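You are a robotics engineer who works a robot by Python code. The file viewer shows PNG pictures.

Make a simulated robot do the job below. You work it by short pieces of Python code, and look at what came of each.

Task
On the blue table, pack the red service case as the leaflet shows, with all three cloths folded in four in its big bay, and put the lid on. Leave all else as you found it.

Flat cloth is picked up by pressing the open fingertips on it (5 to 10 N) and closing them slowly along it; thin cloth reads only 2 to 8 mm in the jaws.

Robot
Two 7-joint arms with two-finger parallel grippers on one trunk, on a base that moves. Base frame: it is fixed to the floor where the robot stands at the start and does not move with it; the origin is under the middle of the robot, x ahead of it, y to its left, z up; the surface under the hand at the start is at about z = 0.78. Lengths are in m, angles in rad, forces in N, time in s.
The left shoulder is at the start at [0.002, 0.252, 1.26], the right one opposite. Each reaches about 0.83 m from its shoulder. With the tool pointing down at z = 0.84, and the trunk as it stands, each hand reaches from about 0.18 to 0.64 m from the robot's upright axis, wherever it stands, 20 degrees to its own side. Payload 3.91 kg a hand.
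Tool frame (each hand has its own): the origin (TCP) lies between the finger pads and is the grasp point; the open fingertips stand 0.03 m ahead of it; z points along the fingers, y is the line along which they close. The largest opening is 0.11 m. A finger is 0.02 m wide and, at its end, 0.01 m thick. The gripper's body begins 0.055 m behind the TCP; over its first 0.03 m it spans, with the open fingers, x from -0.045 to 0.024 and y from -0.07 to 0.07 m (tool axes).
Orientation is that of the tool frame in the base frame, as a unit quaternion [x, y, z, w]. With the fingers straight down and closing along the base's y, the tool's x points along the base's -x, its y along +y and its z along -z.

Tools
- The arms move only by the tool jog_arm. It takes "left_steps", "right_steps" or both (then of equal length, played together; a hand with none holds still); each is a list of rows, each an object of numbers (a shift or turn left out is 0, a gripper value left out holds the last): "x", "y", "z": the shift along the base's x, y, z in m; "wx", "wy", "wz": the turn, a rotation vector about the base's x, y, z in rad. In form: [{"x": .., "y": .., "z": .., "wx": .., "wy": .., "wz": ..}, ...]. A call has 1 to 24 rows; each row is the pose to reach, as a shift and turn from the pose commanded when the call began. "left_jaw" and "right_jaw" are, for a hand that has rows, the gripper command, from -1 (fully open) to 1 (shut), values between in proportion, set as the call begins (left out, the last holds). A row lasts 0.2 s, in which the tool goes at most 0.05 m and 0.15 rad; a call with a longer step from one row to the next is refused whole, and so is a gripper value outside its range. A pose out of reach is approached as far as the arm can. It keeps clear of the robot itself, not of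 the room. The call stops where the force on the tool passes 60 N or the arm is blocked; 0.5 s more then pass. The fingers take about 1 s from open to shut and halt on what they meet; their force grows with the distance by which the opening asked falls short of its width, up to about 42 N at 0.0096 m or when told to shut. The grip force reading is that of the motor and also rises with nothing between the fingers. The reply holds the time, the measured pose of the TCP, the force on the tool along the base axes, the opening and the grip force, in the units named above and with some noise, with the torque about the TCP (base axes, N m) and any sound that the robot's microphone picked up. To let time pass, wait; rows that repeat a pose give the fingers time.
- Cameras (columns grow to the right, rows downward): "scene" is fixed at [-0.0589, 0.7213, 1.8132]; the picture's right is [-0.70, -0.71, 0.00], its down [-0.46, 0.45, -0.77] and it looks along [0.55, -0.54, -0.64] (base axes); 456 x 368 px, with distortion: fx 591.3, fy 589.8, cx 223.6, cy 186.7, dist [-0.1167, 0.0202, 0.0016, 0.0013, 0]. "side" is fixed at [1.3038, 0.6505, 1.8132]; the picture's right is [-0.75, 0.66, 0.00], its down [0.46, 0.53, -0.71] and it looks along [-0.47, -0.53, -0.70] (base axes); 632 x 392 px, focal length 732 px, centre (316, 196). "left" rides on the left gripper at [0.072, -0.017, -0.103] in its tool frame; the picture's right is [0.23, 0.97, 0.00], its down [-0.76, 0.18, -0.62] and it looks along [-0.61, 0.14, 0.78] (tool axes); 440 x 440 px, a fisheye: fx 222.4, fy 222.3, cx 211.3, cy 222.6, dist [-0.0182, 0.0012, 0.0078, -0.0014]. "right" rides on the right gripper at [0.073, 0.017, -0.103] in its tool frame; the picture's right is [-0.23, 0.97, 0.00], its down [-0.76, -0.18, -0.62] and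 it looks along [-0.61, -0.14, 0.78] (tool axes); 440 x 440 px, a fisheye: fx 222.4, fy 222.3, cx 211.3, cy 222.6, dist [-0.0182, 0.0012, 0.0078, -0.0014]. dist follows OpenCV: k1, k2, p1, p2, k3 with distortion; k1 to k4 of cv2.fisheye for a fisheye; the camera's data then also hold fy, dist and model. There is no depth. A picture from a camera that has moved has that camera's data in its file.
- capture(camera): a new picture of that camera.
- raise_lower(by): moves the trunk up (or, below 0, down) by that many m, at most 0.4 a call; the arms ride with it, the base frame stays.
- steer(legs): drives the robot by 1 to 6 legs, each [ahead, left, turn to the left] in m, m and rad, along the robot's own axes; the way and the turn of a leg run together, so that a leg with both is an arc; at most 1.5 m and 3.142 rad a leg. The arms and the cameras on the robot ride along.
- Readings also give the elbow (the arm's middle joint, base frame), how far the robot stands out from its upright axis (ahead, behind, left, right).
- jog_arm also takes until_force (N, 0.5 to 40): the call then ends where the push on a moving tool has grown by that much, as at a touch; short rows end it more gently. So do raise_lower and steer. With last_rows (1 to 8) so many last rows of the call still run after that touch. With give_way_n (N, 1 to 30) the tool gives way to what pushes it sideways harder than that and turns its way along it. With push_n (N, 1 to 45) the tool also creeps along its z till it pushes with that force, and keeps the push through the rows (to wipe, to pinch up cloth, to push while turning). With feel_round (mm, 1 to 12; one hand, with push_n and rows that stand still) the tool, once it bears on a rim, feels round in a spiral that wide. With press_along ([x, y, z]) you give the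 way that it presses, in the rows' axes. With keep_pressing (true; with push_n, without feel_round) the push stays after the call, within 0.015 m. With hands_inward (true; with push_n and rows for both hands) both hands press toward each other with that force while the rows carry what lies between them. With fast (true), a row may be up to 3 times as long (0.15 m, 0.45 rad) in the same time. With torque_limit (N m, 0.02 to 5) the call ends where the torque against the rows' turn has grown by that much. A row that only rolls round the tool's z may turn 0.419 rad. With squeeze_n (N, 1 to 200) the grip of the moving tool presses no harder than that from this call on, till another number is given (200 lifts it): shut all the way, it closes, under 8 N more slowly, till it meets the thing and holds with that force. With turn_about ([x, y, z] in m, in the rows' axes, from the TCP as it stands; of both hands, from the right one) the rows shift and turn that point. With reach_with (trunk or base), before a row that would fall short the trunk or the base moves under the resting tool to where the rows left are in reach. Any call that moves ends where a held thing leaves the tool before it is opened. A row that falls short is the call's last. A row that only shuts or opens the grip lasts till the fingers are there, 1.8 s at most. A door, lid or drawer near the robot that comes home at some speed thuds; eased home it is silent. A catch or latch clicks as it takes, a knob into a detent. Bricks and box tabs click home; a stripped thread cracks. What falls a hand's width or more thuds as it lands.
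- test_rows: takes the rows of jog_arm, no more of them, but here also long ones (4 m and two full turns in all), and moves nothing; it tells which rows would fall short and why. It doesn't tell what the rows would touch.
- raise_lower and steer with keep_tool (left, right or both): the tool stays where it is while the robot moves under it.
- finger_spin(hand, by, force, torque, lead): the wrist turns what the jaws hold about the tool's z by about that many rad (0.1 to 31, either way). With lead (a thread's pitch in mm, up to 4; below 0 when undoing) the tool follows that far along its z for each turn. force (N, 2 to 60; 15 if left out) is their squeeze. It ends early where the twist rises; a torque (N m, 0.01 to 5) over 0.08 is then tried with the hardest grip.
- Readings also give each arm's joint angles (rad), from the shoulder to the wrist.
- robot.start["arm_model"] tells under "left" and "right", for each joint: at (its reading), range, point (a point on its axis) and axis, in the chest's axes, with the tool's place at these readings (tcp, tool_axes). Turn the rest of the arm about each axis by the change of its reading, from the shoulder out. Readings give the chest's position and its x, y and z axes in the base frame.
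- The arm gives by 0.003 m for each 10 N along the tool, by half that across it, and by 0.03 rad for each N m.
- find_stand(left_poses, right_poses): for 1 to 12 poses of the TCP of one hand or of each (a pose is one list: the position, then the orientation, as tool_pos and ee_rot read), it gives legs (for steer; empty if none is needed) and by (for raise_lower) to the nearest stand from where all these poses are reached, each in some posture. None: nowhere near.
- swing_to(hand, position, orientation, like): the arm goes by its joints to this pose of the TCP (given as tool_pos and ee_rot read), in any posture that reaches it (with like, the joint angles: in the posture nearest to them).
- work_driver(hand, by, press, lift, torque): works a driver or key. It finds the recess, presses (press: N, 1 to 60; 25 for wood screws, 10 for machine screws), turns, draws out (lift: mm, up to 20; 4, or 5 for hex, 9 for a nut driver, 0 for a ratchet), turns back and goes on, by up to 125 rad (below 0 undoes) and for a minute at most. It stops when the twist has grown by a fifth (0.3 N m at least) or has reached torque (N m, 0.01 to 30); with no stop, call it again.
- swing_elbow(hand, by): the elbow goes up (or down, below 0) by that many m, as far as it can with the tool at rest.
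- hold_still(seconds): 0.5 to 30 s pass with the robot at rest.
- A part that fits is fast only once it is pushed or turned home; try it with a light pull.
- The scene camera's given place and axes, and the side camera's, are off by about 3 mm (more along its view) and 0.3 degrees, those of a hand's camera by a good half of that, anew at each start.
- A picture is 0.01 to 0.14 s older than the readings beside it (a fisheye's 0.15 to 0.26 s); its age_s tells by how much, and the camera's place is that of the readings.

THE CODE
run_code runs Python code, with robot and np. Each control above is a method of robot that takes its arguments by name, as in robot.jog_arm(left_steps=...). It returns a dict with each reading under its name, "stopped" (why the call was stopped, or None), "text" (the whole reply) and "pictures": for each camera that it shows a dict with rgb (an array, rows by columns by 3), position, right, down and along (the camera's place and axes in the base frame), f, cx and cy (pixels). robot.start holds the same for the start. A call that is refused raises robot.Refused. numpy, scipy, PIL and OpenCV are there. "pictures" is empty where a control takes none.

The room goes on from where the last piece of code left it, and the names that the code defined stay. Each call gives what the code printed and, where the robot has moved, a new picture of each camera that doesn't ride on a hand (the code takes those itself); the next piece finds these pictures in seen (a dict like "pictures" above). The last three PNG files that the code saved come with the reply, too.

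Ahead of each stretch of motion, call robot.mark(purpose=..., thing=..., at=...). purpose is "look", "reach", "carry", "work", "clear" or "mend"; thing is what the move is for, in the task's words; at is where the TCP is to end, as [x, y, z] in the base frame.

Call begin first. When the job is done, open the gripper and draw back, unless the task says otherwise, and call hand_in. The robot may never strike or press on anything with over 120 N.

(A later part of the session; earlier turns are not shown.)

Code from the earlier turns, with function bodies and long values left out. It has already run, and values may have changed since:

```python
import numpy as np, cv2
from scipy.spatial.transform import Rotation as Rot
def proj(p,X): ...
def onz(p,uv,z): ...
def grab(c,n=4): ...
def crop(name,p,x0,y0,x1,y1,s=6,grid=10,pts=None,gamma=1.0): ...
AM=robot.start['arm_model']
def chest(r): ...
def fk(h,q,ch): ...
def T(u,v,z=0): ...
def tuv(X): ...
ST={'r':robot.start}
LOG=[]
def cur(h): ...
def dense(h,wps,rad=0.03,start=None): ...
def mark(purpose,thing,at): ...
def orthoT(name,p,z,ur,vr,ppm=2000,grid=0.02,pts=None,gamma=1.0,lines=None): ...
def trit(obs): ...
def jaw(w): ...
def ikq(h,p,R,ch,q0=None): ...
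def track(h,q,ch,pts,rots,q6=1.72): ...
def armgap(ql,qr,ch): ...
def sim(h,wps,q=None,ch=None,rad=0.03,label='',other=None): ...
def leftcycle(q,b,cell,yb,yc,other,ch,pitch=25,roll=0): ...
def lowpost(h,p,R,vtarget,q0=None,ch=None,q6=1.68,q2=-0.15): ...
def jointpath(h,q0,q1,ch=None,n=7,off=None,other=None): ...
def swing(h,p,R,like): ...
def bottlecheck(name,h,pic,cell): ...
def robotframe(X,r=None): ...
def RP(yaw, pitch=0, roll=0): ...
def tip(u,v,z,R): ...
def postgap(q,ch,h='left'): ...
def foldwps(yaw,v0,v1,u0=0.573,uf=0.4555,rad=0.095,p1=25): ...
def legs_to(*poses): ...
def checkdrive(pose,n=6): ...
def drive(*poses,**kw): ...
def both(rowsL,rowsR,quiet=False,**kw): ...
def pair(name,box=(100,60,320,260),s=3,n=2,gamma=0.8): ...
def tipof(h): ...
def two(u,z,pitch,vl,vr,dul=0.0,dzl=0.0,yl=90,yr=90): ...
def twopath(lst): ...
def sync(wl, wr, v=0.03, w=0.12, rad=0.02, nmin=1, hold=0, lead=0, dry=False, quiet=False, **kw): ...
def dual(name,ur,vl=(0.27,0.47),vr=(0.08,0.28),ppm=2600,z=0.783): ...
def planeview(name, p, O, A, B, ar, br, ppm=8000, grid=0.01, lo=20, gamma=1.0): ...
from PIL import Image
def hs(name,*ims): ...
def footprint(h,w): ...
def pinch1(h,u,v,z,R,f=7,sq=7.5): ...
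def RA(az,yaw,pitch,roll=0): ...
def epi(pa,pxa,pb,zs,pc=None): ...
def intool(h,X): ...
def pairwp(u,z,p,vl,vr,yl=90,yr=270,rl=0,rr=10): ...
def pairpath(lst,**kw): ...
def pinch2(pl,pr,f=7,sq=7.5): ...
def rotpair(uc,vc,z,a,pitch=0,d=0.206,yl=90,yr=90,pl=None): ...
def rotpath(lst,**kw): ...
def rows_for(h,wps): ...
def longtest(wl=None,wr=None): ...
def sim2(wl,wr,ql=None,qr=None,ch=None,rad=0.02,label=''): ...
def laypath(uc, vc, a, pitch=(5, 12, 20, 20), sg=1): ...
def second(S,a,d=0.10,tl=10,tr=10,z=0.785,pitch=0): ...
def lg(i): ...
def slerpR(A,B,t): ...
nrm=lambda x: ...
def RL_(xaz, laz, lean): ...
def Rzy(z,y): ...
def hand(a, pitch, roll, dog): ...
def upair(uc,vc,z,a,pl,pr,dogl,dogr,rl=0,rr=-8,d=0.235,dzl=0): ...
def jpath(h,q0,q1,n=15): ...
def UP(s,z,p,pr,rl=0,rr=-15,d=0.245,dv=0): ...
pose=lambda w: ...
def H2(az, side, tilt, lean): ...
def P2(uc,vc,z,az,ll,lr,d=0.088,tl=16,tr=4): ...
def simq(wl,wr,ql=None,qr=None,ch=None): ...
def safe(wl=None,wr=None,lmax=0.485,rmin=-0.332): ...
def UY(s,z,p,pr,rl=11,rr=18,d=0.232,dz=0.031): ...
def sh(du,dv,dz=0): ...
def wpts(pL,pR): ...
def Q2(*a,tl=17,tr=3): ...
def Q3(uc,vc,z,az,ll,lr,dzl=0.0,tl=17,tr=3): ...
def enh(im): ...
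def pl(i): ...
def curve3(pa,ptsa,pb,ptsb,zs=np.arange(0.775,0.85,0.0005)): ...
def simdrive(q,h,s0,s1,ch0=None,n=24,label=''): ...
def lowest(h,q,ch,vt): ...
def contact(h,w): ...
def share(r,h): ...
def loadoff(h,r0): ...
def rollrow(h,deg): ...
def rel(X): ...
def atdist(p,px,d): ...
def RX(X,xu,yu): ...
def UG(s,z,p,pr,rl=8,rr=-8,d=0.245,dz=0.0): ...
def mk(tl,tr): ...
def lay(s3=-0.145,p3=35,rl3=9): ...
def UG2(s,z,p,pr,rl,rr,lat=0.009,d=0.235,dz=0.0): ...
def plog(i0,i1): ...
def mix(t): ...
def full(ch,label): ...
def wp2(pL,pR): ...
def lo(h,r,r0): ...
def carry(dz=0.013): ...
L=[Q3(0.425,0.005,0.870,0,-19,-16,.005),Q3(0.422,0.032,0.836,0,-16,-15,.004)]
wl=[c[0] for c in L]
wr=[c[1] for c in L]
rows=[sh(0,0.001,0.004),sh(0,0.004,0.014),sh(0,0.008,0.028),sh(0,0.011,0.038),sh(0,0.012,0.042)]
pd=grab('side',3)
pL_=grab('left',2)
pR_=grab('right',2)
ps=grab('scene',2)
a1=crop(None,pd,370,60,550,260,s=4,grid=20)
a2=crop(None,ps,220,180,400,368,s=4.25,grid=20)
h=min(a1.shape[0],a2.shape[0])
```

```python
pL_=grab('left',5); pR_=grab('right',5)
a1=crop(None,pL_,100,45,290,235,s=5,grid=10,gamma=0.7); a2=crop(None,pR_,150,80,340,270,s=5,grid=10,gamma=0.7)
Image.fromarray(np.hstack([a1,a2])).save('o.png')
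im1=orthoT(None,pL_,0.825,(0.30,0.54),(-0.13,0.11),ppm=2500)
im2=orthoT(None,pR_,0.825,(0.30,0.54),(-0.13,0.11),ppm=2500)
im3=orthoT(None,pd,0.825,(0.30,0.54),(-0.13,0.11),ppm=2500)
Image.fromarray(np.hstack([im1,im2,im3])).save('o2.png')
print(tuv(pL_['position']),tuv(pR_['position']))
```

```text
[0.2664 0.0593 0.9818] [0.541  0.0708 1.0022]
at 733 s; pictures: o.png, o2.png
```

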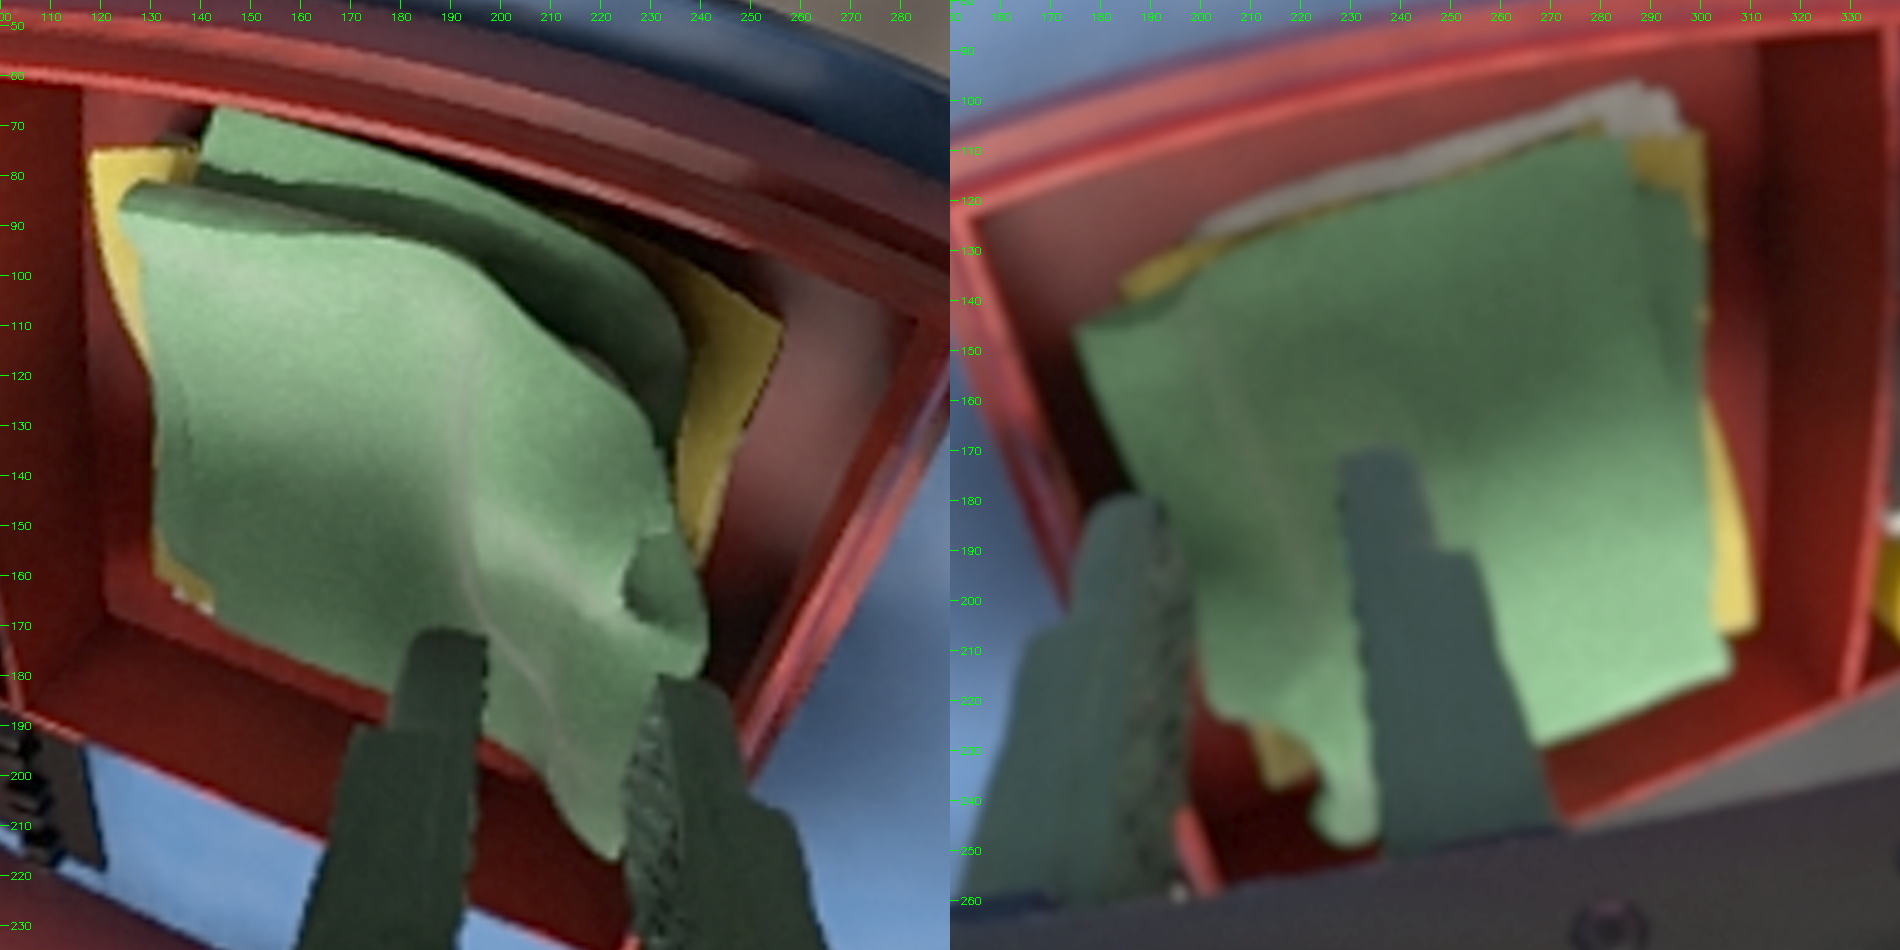

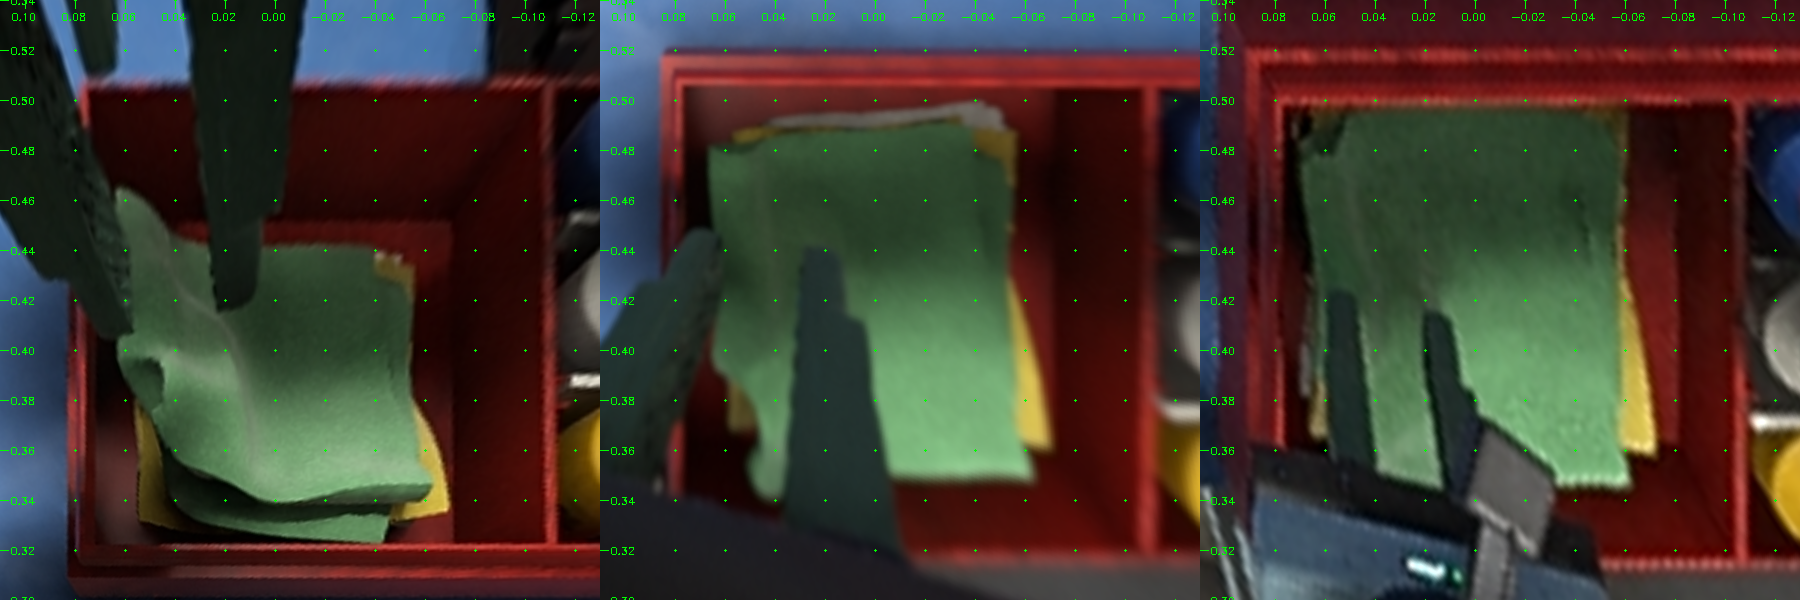

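```python
pd=grab('side',8); ps=grab('scene',8)
crop('lid_side.png',pd,160,175,400,372,s=6,grid=10)
crop('lid_scene.png',ps,110,135,270,268,s=8,grid=10)
```

```text
at 733 s; pictures: lid_side.png, lid_scene.png
```

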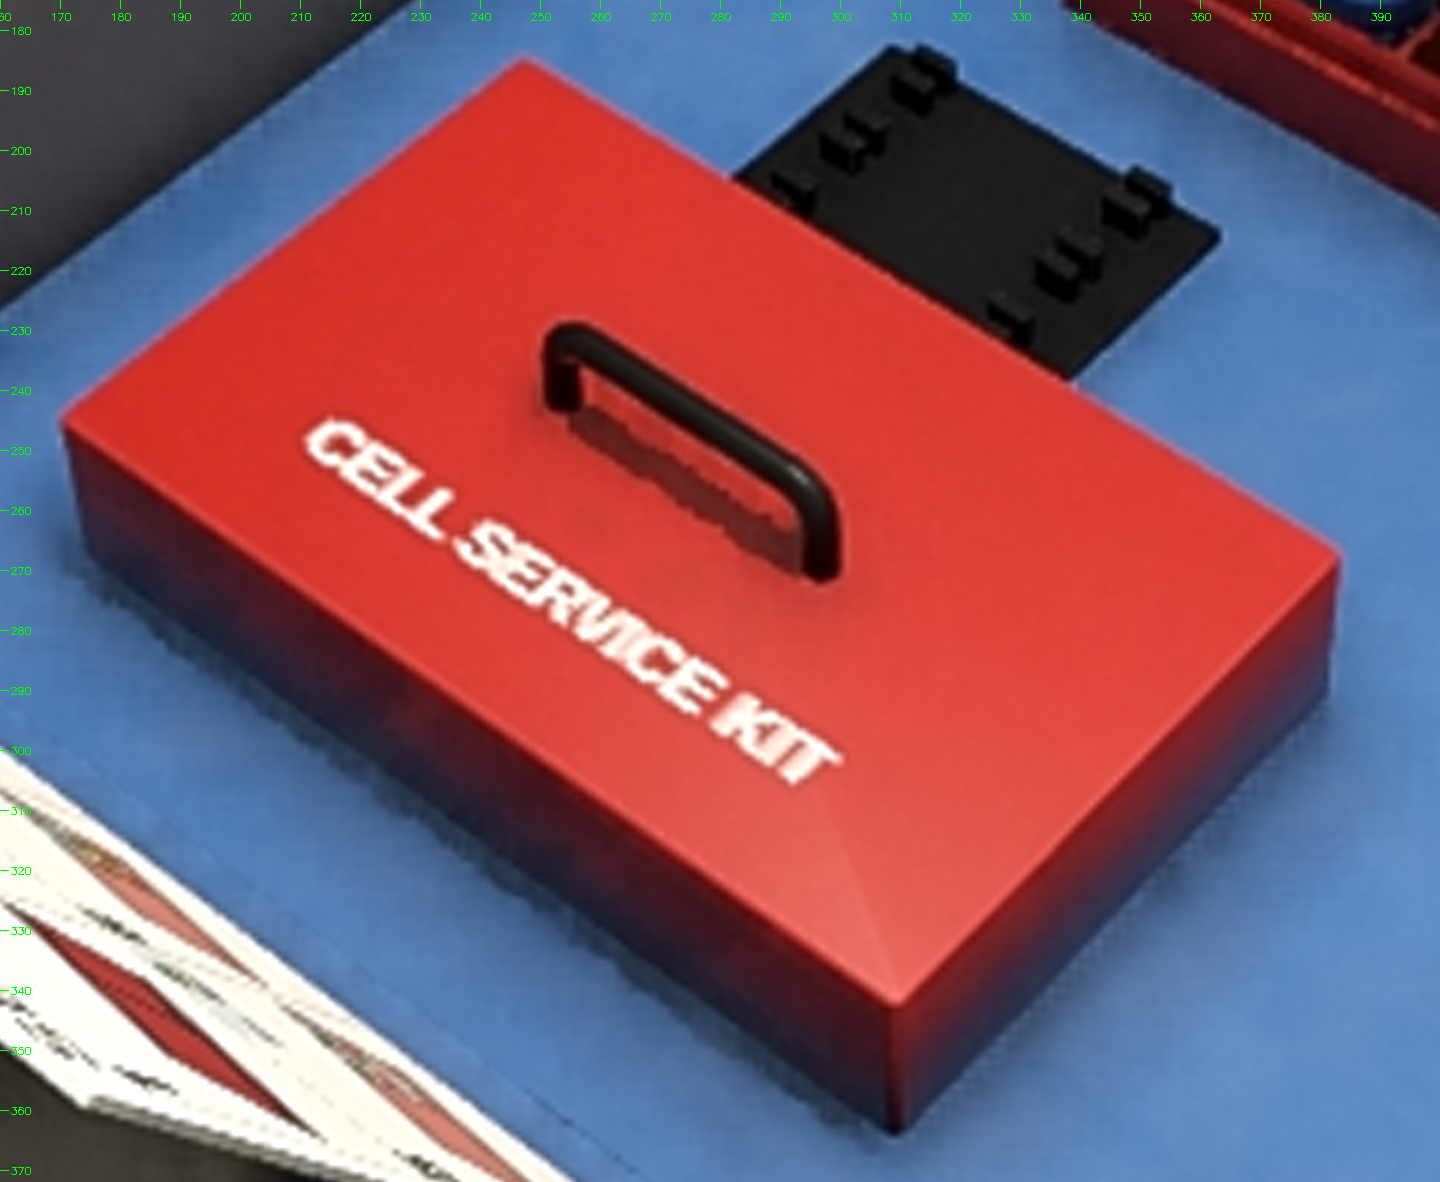

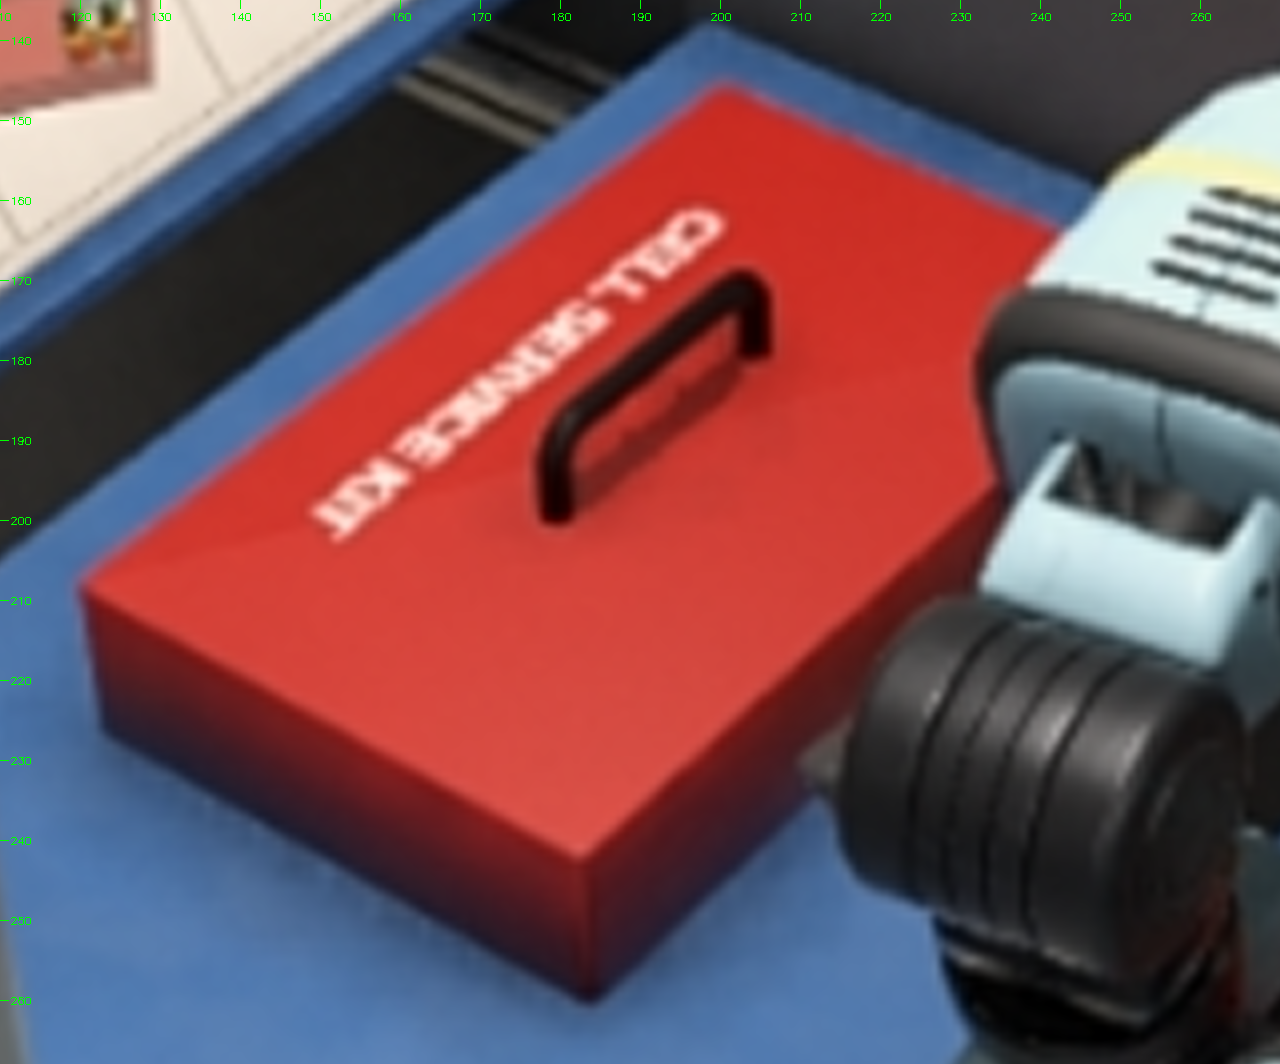

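```python
obs={'FRt':((170.2,245.2),(200.5,145)),'FLt':((309.5,342.5),(119.75,208.1)),'NLt':((383.8,267.2),(182.9,242.1)),'FLb':((309.2,364.3),(123.1,226.25)),'NLb':((381.5,290),(183.9,260.6)),'footL':((296.8,270),(179.6,199.1)),'footR':((253.8,242),(204.4,178.6))}
P={}
for k,(a_,b_) in obs.items():
    P[k],res=trit([(pd,a_),(ps,b_)]); print(k,P[k],res)
zt=np.mean([P[k][2] for k in('FRt','FLt','NLt')]); print('top',zt)
Cs={k:tuv(onz(pd,[px],zt)[0]) for k,px in dict(NR=(247.3,184.3),FR=(170.2,245.2),FL=(309.5,342.5),NL=(383.8,267.2)).items()}; print(Cs)
cen=np.mean(list(Cs.values()),0); ev=(Cs['FL']-Cs['FR']+Cs['NL']-Cs['NR'])/2; eu=(Cs['FL']-Cs['NL']+Cs['FR']-Cs['NR'])/2
print('centre',cen,'len',np.linalg.norm(ev),'wid',np.linalg.norm(eu),'yaw',np.degrees(np.arctan2(-ev[0],ev[1])),np.degrees(np.arctan2(eu[1],eu[0])))
X=curve3(pd,[(262,235.3),(275,243.3),(288,251.5)],ps,[(183,186),(191,179.6),(200,172.7)],zs=np.arange(0.85,0.90,0.0002))
print(np.round(ST['r']['right_joint angles'],2))
```

```text
FRt [ 0.8978 -0.3062  0.8573] [array([-1.8, -3.4]), array([-1.4,  2. ])]
FLt [0.8971 0.0121 0.8551] [array([-1.4, -2.3]), array([-1.2,  1.2])]
NLt [0.6993 0.0108 0.854 ] [array([-1.6, -2.4]), array([-1.4,  1.6])]
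FLb [0.8971 0.0106 0.7926] [array([-1.5, -2.4]), array([-1.2,  1.3])]
NLb [0.6999 0.011  0.7923] [array([-1.6, -2.4]), array([-1.4,  1.6])]
footL [ 0.7995 -0.0983  0.8562] [array([-1.5, -2.6]), array([-1.3,  1.6])]
footR [ 0.7993 -0.198   0.8563] [array([-1.5, -2.7]), array([-1.3,  1.7])]
top 0.8554466915999
{'NR': array([ 0.7027, -0.3016,  0.8554]), 'FR': array([ 0.9001, -0.2994,  0.8554]), 'FL': array([0.8991, 0.0166, 0.8554]), 'NL': array([0.7031, 0.0167, 0.8554])}
centre [ 0.8012 -0.1419  0.8554] len 0.3171268469461845 wid 0.1967118731167625 yaw 0.0647124179109823 0.30854606561303494
(262, 235.3) [ 0.801  -0.1712  0.887 ] 0.0
(275, 243.3) [ 0.801  -0.1414  0.8878] 0.0
(288, 251.5) [ 0.8    -0.1131  0.8866] 2.7
[ 1.42  0.42 -1.79  1.83  1.32 -1.58 -1.46]
at 733 s; pictures: none, as the robot has not moved
```

```python
for z in(0.842,0.846):
    print(z,np.mean([tuv(onz(pd,[px],z)[0]) for px in[(247.3,184.3),(170.2,245.2),(309.5,342.5),(383.8,267.2)]],0), np.mean([tuv(onz(ps,[px],z)[0]) for px in[(200.5,145),(182.9,242.1)]],0))
def BP(u,v,z,th,yaw=0,roll=0,L=0.018):
    R=RA(yaw,90,th,roll); return T(u,v,z)-R.apply([0,0,0.03-L]),R
r=ST['r']; ch=chest(r); print('shoulder',tuv(fk('right',r['right_joint angles'],ch)[2][1]))
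for th in(15,22,30,38):
    print('--- tilt',th)
    g=BP(0.797,-0.146,0.874,th); pre=BP(0.785,-0.146,0.925,th)
    Rm=slerpR(cur('right')[1],g[1],0.4)
    w1=[(tip(0.58,-0.01,0.92,Rm),Rm),pre,g]
    q=sim('right',w1,label='pick')
    w2=[BP(0.79,-0.146,0.93,th),BP(0.70,-0.13,0.985,th),BP(0.47,-0.085,0.985,th),BP(0.418,-0.075,0.955,th),BP(0.418,-0.075,0.909,th)]
    q2=sim('right',w2,q=q,label='place',other=LOG[203]['left_joint angles'])
    longtest(None,w1)
```

```text
0.842 [ 0.793  -0.1501  0.842 ] [ 0.811  -0.1682  0.842 ]
0.846 [ 0.7954 -0.1476  0.846 ] [ 0.8079 -0.1645  0.846 ]
shoulder [ 0.1605 -0.14    1.2601]
--- tilt 15
pick right elb v[-0.293,-0.186] u[0.45,0.48] zmin 1.16 end [ 0.465 -0.237  1.161] err 0.0000 mg j6 0.43 gap 0.021 vext[-0.358,0.171] q [ 1.34  0.58 -1.5   0.78  1.33 -1.04 -1.11]
place right elb v[-0.390,-0.237] u[0.38,0.46] zmin 1.16 end [ 0.418 -0.351  1.232] err 0.0095 mg j4 0.00 gap 0.304 vext[-0.455,-0.014] q [ 1.64  0.96 -2.21  2.48  0.72 -1.28  0.36]
TEST: every row is in reach
--- tilt 22
pick right elb v[-0.307,-0.186] u[0.44,0.48] zmin 1.16 end [ 0.454 -0.264  1.159] err 0.0000 mg j6 0.43 gap 0.021 vext[-0.372,0.171] q [ 1.32  0.66 -1.51  0.96  1.19 -0.94 -0.94]
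place right elb v[-0.393,-0.264] u[0.37,0.46] zmin 1.16 end [ 0.457 -0.293  1.281] err 0.0250 mg j3 0.00 gap 0.299 vext[-0.458,-0.009] q [ 1.87  0.73 -2.57  2.51  0.52 -1.22  0.72]
TEST: every row is in reach
--- tilt 30
pick right elb v[-0.321,-0.186] u[0.43,0.48] zmin 1.15 end [ 0.442 -0.286  1.154] err 0.0000 mg j6 0.43 gap 0.021 vext[-0.386,0.171] q [ 1.28  0.73 -1.52  1.11  1.   -0.83 -0.76]
place right elb v[-0.396,-0.276] u[0.37,0.46] zmin 1.15 end [ 0.463 -0.282  1.254] err 0.0390 mg j4 0.00 gap 0.292 vext[-0.461,-0.004] q [ 1.76  0.69 -2.56  2.51  0.34 -1.38  0.82]
TEST: every row is in reach
--- tilt 38
pick right elb v[-0.334,-0.186] u[0.42,0.48] zmin 1.15 end [ 0.431 -0.301  1.146] err 0.0000 mg j6 0.43 gap 0.021 vext[-0.399,0.171] q [ 1.23  0.78 -1.5   1.21  0.75 -0.76 -0.56]
place right elb v[-0.399,-0.263] u[0.36,0.47] zmin 1.15 end [ 0.465 -0.272  1.224] err 0.0467 mg j3 0.01 gap 0.287 vext[-0.464,-0.002] q [ 1.65  0.66 -2.56  2.51  0.18 -1.56  0.87]
TEST: every row is in reach
at 733 s; pictures: scene, side
```

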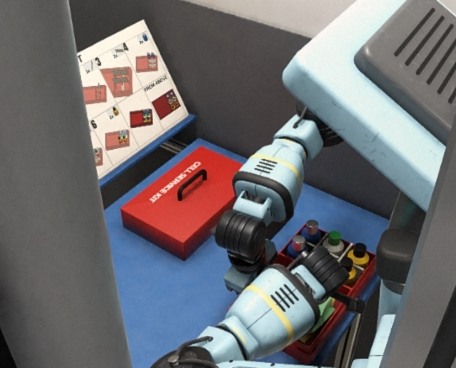

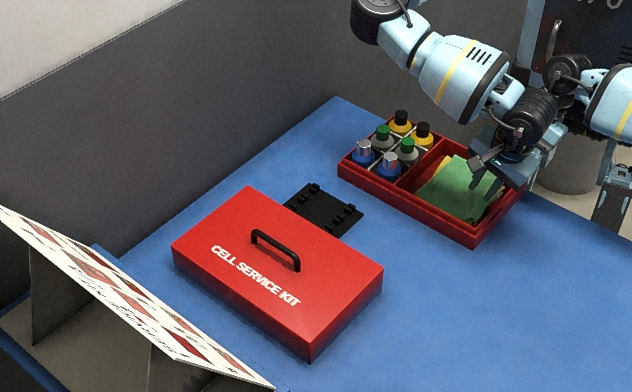

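```python
lim=np.array(AM['right']['range'])
def runp(q,wps,ch,h='right'):
    tcp,Rt,P_,_=fk(h,q,ch); pts,rots=dense(h,wps,0.03,start=(tcp,Rot.from_matrix(Rt)))
    o=track(h,q,ch,pts[::3],rots[::3]); o+=track(h,o[-1][0],ch,pts[-1:],rots[-1:])
    Q=np.array([x[0] for x in o]); E_=tuv(np.array([x[1] for x in o])); return Q,E_,max(x[2] for x in o)
q0=np.array(r['right_joint angles'])
for th in(0,6,12):
  for roll in(0,-15,-28):
    g=BP(0.797,-0.147,0.874,th,0,roll); pre=BP(0.79,-0.14,0.925,th,0,roll); Rm=slerpR(cur('right')[1],g[1],0.4)
    Q,E_,er=runp(q0,[(tip(0.58,-0.01,0.92,Rm),Rm),pre,g],ch)
    w2=[BP(0.79,-0.14,0.93,th,0,roll),BP(0.70,-0.10,0.975,th,0,roll),BP(0.52,-0.075,0.975,th,0,roll),BP(0.425,-0.075,0.972,th,0,roll),BP(0.418,-0.075,0.945,th,0,roll),BP(0.418,-0.075,0.909,th,0,roll)]
    Q2,E2,er2=runp(Q[-1],w2,ch)
    print(th,roll,'pick err %.3f q4 %.2f ev %.3f'%(er,Q[-1,3],E_[:,1].min()),'| place err %.3f ev %.3f'%(er2,E2[:,1].min()),np.round(E2[-1],2),'q',np.round(Q2[-1],2),'q6max %.2f q4max %.2f q3min %.2f'%(abs(Q2[:,5]).max(),Q2[:,3].max(),Q2[:,2].min()))
```

```text
0 0 pick err 0.019 q4 0.21 ev -0.259 | place err 0.000 ev -0.380 [ 0.37 -0.38  1.16] q [ 1.1   1.06 -1.48  2.34  1.06 -1.47 -0.07] q6max 1.57 q4max 2.41 q3min -1.48
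0 -15 pick err 0.024 q4 0.31 ev -0.240 | place err 0.376 ev -0.137 [ 0.49 -0.11  1.19] q [ 1.57  0.17 -2.54  0.15  2.29 -1.38 -1.32] q6max 1.61 q4max 0.31 q3min -2.54
0 -28 pick err 0.032 q4 0.29 ev -0.221 | place err 0.007 ev -0.274 [ 0.47 -0.26  1.2 ] q [ 1.54  0.65 -2.01  2.18  1.27 -1.69  0.25] q6max 1.77 q4max 2.25 q3min -2.01
6 0 pick err 0.000 q4 0.22 ev -0.271 | place err 0.000 ev -0.381 [ 0.38 -0.38  1.18] q [ 1.28  1.06 -1.72  2.4   0.94 -1.4   0.06] q6max 1.48 q4max 2.47 q3min -1.72
6 -15 pick err 0.004 q4 0.25 ev -0.250 | place err 0.000 ev -0.329 [ 0.43 -0.32  1.17] q [ 1.34  0.86 -1.79  2.34  1.   -1.67  0.17] q6max 1.75 q4max 2.40 q3min -1.79
6 -28 pick err 0.013 q4 0.24 ev -0.231 | place err 0.000 ev -0.275 [ 0.47 -0.25  1.21] q [ 1.56  0.63 -2.07  2.24  1.17 -1.7   0.32] q6max 1.77 q4max 2.31 q3min -2.07
12 0 pick err 0.000 q4 0.68 ev -0.284 | place err 0.009 ev -0.382 [ 0.44 -0.32  1.28] q [ 1.87  0.84 -2.45  2.46  0.8  -1.11  0.46] q6max 1.50 q4max 2.51 q3min -2.45
12 -15 pick err 0.000 q4 0.63 ev -0.262 | place err 0.000 ev -0.330 [ 0.43 -0.32  1.17] q [ 1.34  0.85 -1.84  2.39  0.88 -1.69  0.23] q6max 1.77 q4max 2.46 q3min -1.84
12 -28 pick err 0.000 q4 0.46 ev -0.241 | place err 0.000 ev -0.279 [ 0.47 -0.24  1.21] q [ 1.58  0.6  -2.13  2.29  1.08 -1.71  0.4 ] q6max 1.77 q4max 2.37 q3min -2.13
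at 733 s; pictures: none, as the robot has not moved
```

```python
TH_,RO_=11,-22
g=BP(0.797,-0.147,0.874,TH_,0,RO_); pre=(g[0]-g[1].apply([0,0,0.05]),g[1]); Rr0=cur('right')[1]
Rm=slerpR(Rr0,g[1],0.25); Rn=slerpR(Rr0,g[1],0.8)
wr=[(tip(0.545,0.02,0.905,Rm),Rm),(tip(0.72,-0.09,0.935,Rn),Rn),pre]
w2=[g,BP(0.79,-0.14,0.93,TH_,0,RO_),BP(0.70,-0.11,0.975,TH_,0,RO_),BP(0.52,-0.075,0.975,TH_,0,RO_),BP(0.425,-0.075,0.972,TH_,0,RO_),BP(0.418,-0.075,0.945,TH_,0,RO_),BP(0.418,-0.075,0.909,TH_,0,RO_)]
Rl0=cur('left')[1]
for (u,v,z,az_,yaw,pit,rol) in[(0.46,0.19,0.90,0,0,20,10),(0.48,0.20,0.90,0,0,20,15),(0.50,0.22,0.90,0,0,20,20),(0.55,0.22,0.90,0,0,20,10),(0.52,0.20,0.89,0,-20,20,5)]:
    Rp=RA(az_,yaw,pit,rol); A=slerpR(Rl0,Rp,0.25); B=slerpR(Rl0,Rp,0.7)
    wl=[(tip(0.378,0.085,0.892,A),A),(tip(0.38+(u-0.38)*0.6,0.16,0.90,B),B),(tip(u,v,z,Rp),Rp)]
    q1,q2=sim2(wl,wr,label=str((u,v,z,yaw,pit,rol)))
    sim('right',w2,q=q2,other=q1,label='   place')
```

```text
(0.46, 0.19, 0.9, 0, 20, 10) gap 0.021 (5, 5, 0.0)
    left elb v[0.409,0.457] end [0.363 0.455 1.168] err 0.0000 mg j6 0.43 q [ 1.43  0.2  -1.82  1.93  0.88 -1.57  1.59] post 0.071
    right elb v[-0.243,-0.186] end [ 0.483 -0.187  1.187] err 0.0000 mg j6 0.42 q [ 1.47  0.43 -1.66  0.78  1.12 -1.35 -0.94] 
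   place right elb v[-0.304,-0.166] u[0.45,0.48] zmin 1.17 end [ 0.456 -0.282  1.195] err 0.0000 mg j4 0.11 gap 0.035 vext[-0.368,0.059] q [ 1.5   0.72 -2.01  2.33  1.   -1.7   0.32]
(0.48, 0.2, 0.9, 0, 20, 15) gap 0.021 (5, 5, 0.0)
    left elb v[0.409,0.444] end [0.368 0.444 1.174] err 0.0000 mg j6 0.40 q [ 1.45  0.16 -1.83  1.85  0.9  -1.61  1.53] post 0.073
    right elb v[-0.243,-0.186] end [ 0.483 -0.187  1.187] err 0.0000 mg j6 0.42 q [ 1.47  0.43 -1.66  0.78  1.12 -1.35 -0.94] 
   place right elb v[-0.304,-0.166] u[0.45,0.48] zmin 1.17 end [ 0.456 -0.282  1.195] err 0.0000 mg j4 0.11 gap 0.029 vext[-0.368,0.059] q [ 1.5   0.72 -2.01  2.33  1.   -1.7   0.32]
(0.5, 0.22, 0.9, 0, 20, 20) gap 0.021 (5, 5, 0.0)
    left elb v[0.409,0.441] end [0.371 0.441 1.181] err 0.0000 mg j6 0.38 q [ 1.48  0.15 -1.86  1.77  0.91 -1.63  1.46] post 0.074
    right elb v[-0.243,-0.186] end [ 0.483 -0.187  1.187] err 0.0000 mg j6 0.42 q [ 1.47  0.43 -1.66  0.78  1.12 -1.35 -0.94] 
   place right elb v[-0.304,-0.166] u[0.45,0.48] zmin 1.17 end [ 0.456 -0.282  1.195] err 0.0000 mg j4 0.11 gap 0.037 vext[-0.368,0.059] q [ 1.5   0.72 -2.01  2.33  1.   -1.7   0.32]
(0.55, 0.22, 0.9, 0, 20, 10) gap 0.021 (5, 5, 0.0)
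    left elb v[0.409,0.462] end [0.364 0.462 1.181] err 0.0000 mg j4 0.46 q [ 1.47  0.22 -1.78  1.66  0.94 -1.42  1.33] post 0.070
    right elb v[-0.243,-0.186] end [ 0.483 -0.187  1.187] err 0.0000 mg j6 0.42 q [ 1.47  0.43 -1.66  0.78  1.12 -1.35 -0.94] 
   place right elb v[-0.304,-0.166] u[0.45,0.48] zmin 1.17 end [ 0.456 -0.282  1.195] err 0.0000 mg j4 0.11 gap 0.074 vext[-0.368,0.059] q [ 1.5   0.72 -2.01  2.33  1.   -1.7   0.32]
(0.52, 0.2, 0.89, -20, 20, 5) gap 0.021 (5, 5, 0.0)
    left elb v[0.409,0.466] end [0.365 0.465 1.189] err 0.0000 mg j4 0.46 q [ 1.5   0.23 -1.86  1.76  0.95 -1.33  1.13] post 0.069
    right elb v[-0.243,-0.186] end [ 0.483 -0.187  1.187] err 0.0000 mg j6 0.42 q [ 1.47  0.43 -1.66  0.78  1.12 -1.35 -0.94] 
   place right elb v[-0.304,-0.166] u[0.45,0.48] zmin 1.17 end [ 0.456 -0.282  1.195] err 0.0000 mg j4 0.11 gap 0.073 vext[-0.368,0.059] q [ 1.5   0.72 -2.01  2.33  1.   -1.7   0.32]
at 733 s; pictures: none, as the robot has not moved
```

```python
pl0,Rl0=cur('left'); camL={k:Rl0.inv().apply(np.array(pL_[k])-(pl0 if k=='position' else 0)) for k in('position','right','down','along')}
def camat(p,R):
    d=dict(pL_); d['position']=p+R.apply(camL['position'])
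    for k in('right','down','along'): d[k]=R.apply(camL[k])
    return d
qplace=np.array([1.5,0.72,-2.01,2.33,1.0,-1.7,0.32]); qhov=ikq('right',*BP(0.425,-0.075,0.972,TH_,0,RO_),ch,qplace)[0]
X=np.array([T(0.318,0.089,0.815),T(0.518,0.089,0.815),T(0.318,0.089,0.85),T(0.518,0.089,0.85)])
res=[]; ql=np.array(r['left_joint angles'])
for u in(0.42,0.46,0.50):
  for v in(0.17,0.20):
    for z in(0.89,0.92):
      for yaw in(0,-25,-50):
        for pit in(5,18):
          for rol in(0,10):
            R=RA(0,yaw,pit,rol); p=tip(u,v,z,R); uv=proj(camat(p,R),X); rad_=np.linalg.norm(uv-[211,222],axis=1)
            if rad_.max()>212 or uv[:,1].max()>225 or ((abs(uv[:,0]-215)<50)&(uv[:,1]>165)).any(): continue
            Q,E_,er=runp(ql,[(p,R)],ch,'left'); gp=min(armgap(Q[-1],qplace,ch),armgap(Q[-1],qhov,ch))
            res.append((u,v,z,yaw,pit,rol,round(E_[:,1].max(),3),round(gp,3),round(abs(Q[:,5]).max(),2),np.round(uv[:2]).astype(int).tolist()))
for x in res:
    if x[6]<0.485 and x[7]>0.03: print(x)
print(len(res))
```

```text
(0.42, 0.17, 0.92, 0, 5, 0, np.float64(0.474), np.float64(0.049), np.float64(1.51), [[154, 30], [136, 191]])
(0.42, 0.17, 0.92, -25, 18, 0, np.float64(0.472), np.float64(0.047), np.float64(1.44), [[93, 53], [162, 189]])
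2
at 733 s; pictures: none, as the robot has not moved
```

```python
Rp=RA(0,0,6,1); A=slerpR(Rl0,Rp,0.25); B=slerpR(Rl0,Rp,0.7)
wl=[(tip(0.381,0.08,0.895,A),A),(tip(0.402,0.135,0.913,B),B),(tip(0.42,0.172,0.92,Rp),Rp)]
q1,q2=sim2(wl,wr); sim('right',w2,q=q2,other=q1,label='   place')
mark('reach','lid',g[0])
if safe(wl,wr): r=sync(wl,wr,v=0.035,w=0.12,rad=0.04,right_jaw=jaw(0.04))
pd=grab('side',4); pL_=grab('left',4); pR_=grab('right',4); ps=grab('scene',4)
Image.fromarray(np.hstack([pL_['rgb'],pR_['rgb']])).resize((1760,880),Image.BICUBIC).save('hands.png')
a1=crop(None,pd,330,85,550,260,s=4,grid=20); a2=crop(None,ps,215,193,400,368,s=4,grid=20)
h=min(a1.shape[0],a2.shape[0]); Image.fromarray(np.hstack([a1[:h],a2[:h]])).save('side.png')
```

```text
gap 0.021 (5, 5, 0.0)
    left elb v[0.409,0.473] end [0.355 0.473 1.165] err 0.0000 mg j4 0.48 q [ 1.41  0.26 -1.68  1.97  1.14 -1.53  1.53] post 0.067
    right elb v[-0.243,-0.186] end [ 0.483 -0.187  1.187] err 0.0000 mg j6 0.42 q [ 1.47  0.43 -1.66  0.78  1.12 -1.35 -0.94] 
   place right elb v[-0.304,-0.166] u[0.45,0.48] zmin 1.17 end [ 0.456 -0.282  1.195] err 0.0000 mg j4 0.11 gap 0.048 vext[-0.368,0.059] q [ 1.5   0.72 -2.01  2.33  1.   -1.7   0.32]
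guard L elbow 0.473 ext 0.537 post 0.067 q6 1.53 q7 1.84
guard R elbow -0.243 q6 1.59 q7 1.46
15 rows every row is in reach
t 736.4 stopped: None | base [0.0905, 0.1215, 0.365] chest [0.0728, 0.1156, 1.2622] trunk [-0.514, 0.0]
  left uvz [0.4162 0.171  0.9504] zdir [ 0.102  0.02  -0.995] yaw 0.2 F [-0.2 -0.5  0.6] w 0.0217 gf 0.0 elb [0.357 0.471 1.167] q [ 1.42  0.26 -1.68  1.97  1.15 -1.53  1.54]
  right uvz [ 0.7846 -0.1251  0.9298] zdir [ 0.193 -0.364 -0.911] yaw 94.5 F [-0.2 -0.5 -0.1] w 0.0403 gf 0.0 elb [ 0.483 -0.191  1.185] q [ 1.46  0.44 -1.64  0.79  1.1  -1.36 -0.94]
  >> left joints allow a turn about the tool's z of: [4.712, -1.745]
  >> right joints allow a turn about the tool's z of: [4.014, -2.094]
  >> stops so far: 5
at 736 s; pictures: scene, side, hands.png, side.png
```

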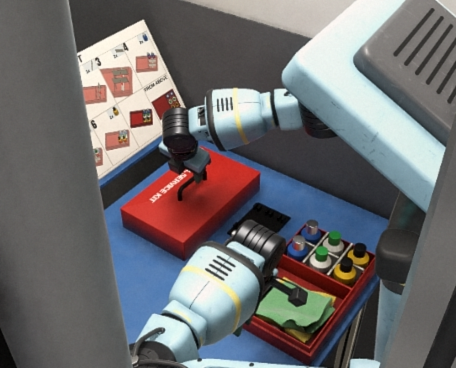

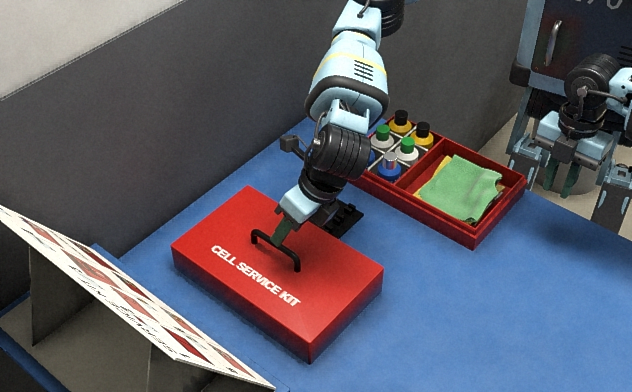

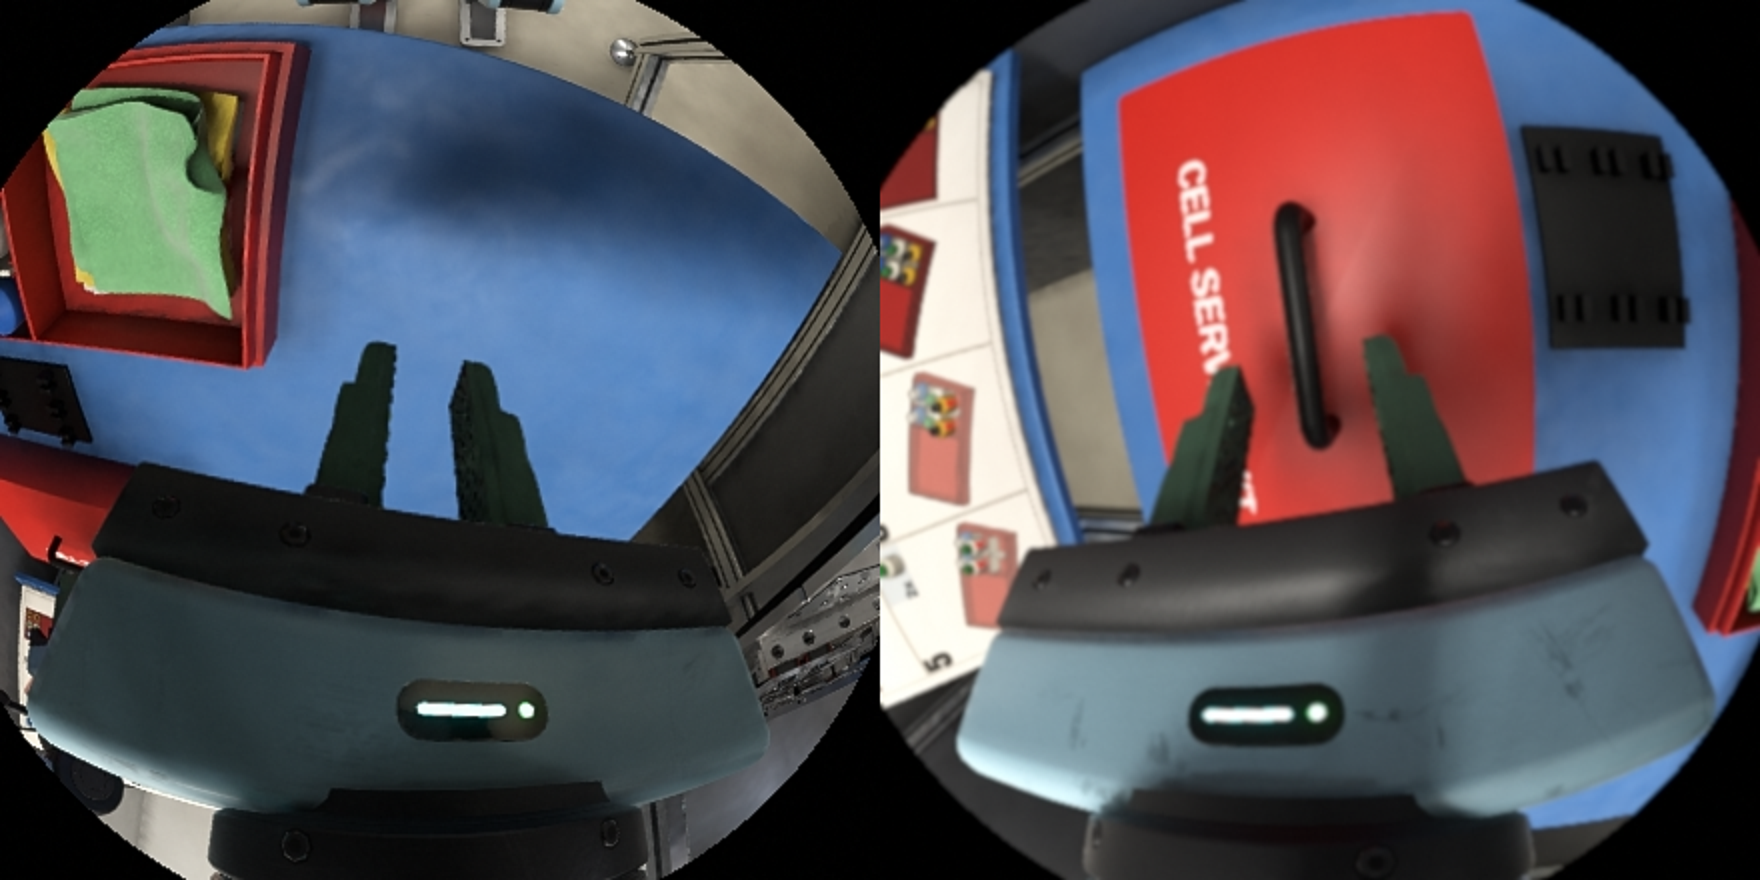

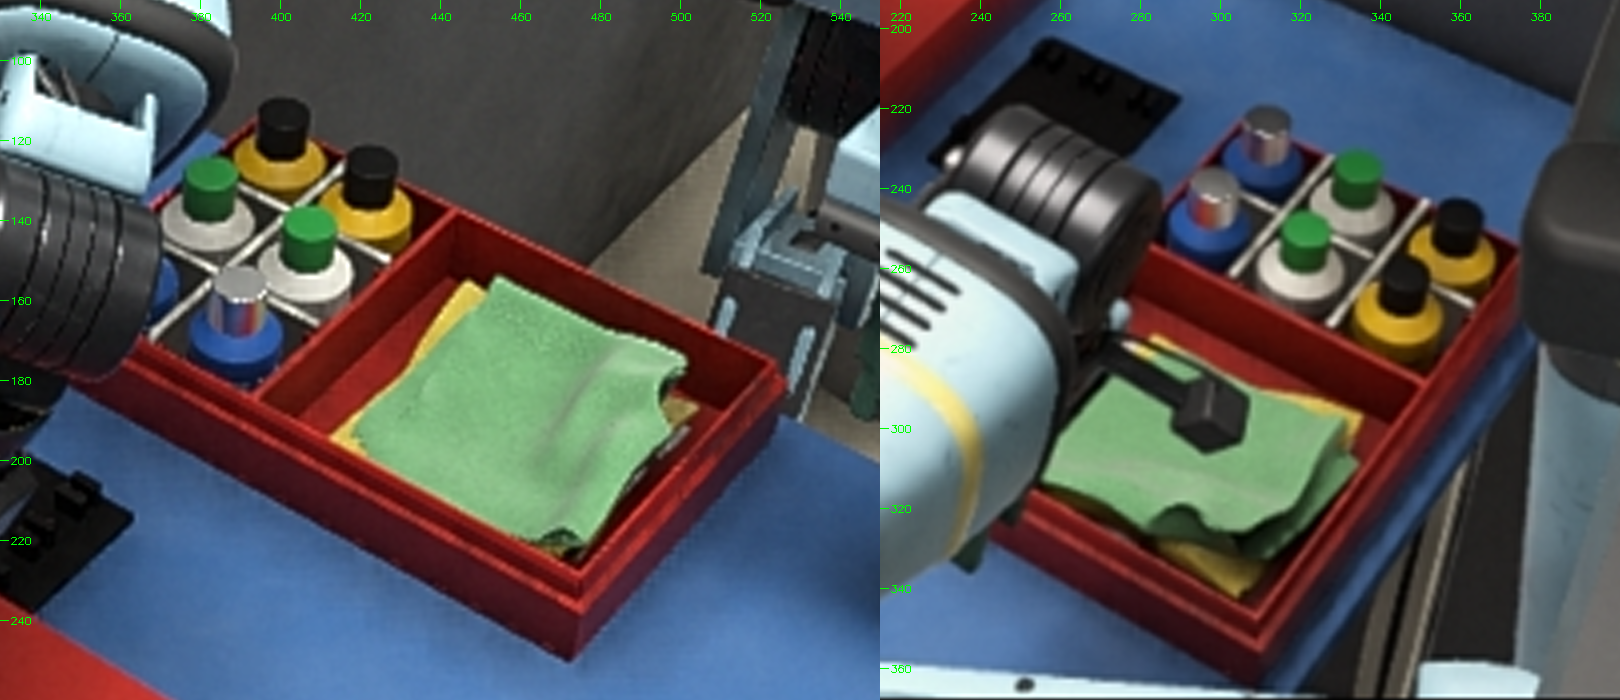

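```python
pL_=grab('left',6); pd=grab('side',6); ps=grab('scene',6)
a1=crop(None,pL_,10,25,150,175,s=5,grid=10,gamma=0.8); a2=crop(None,pd,440,145,520,230,s=8.83,grid=10); a3=crop(None,ps,255,280,340,352,s=6.3,grid=10)
H=750; pad=lambda a:np.vstack([a[:H],np.zeros((max(0,H-a.shape[0]),a.shape[1],3),np.uint8)])
Image.fromarray(np.hstack([pad(a1),pad(a2),pad(a3)])).save('o.png')
crop('leaf.png',ps,75,15,195,180,s=6,grid=0)
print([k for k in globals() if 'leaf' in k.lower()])
import glob,os; print(sorted(glob.glob('*.png')))
```

```text
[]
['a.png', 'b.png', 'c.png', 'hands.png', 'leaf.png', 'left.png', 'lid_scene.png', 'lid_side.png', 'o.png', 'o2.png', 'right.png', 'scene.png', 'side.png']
at 736 s; pictures: o.png, leaf.png
```

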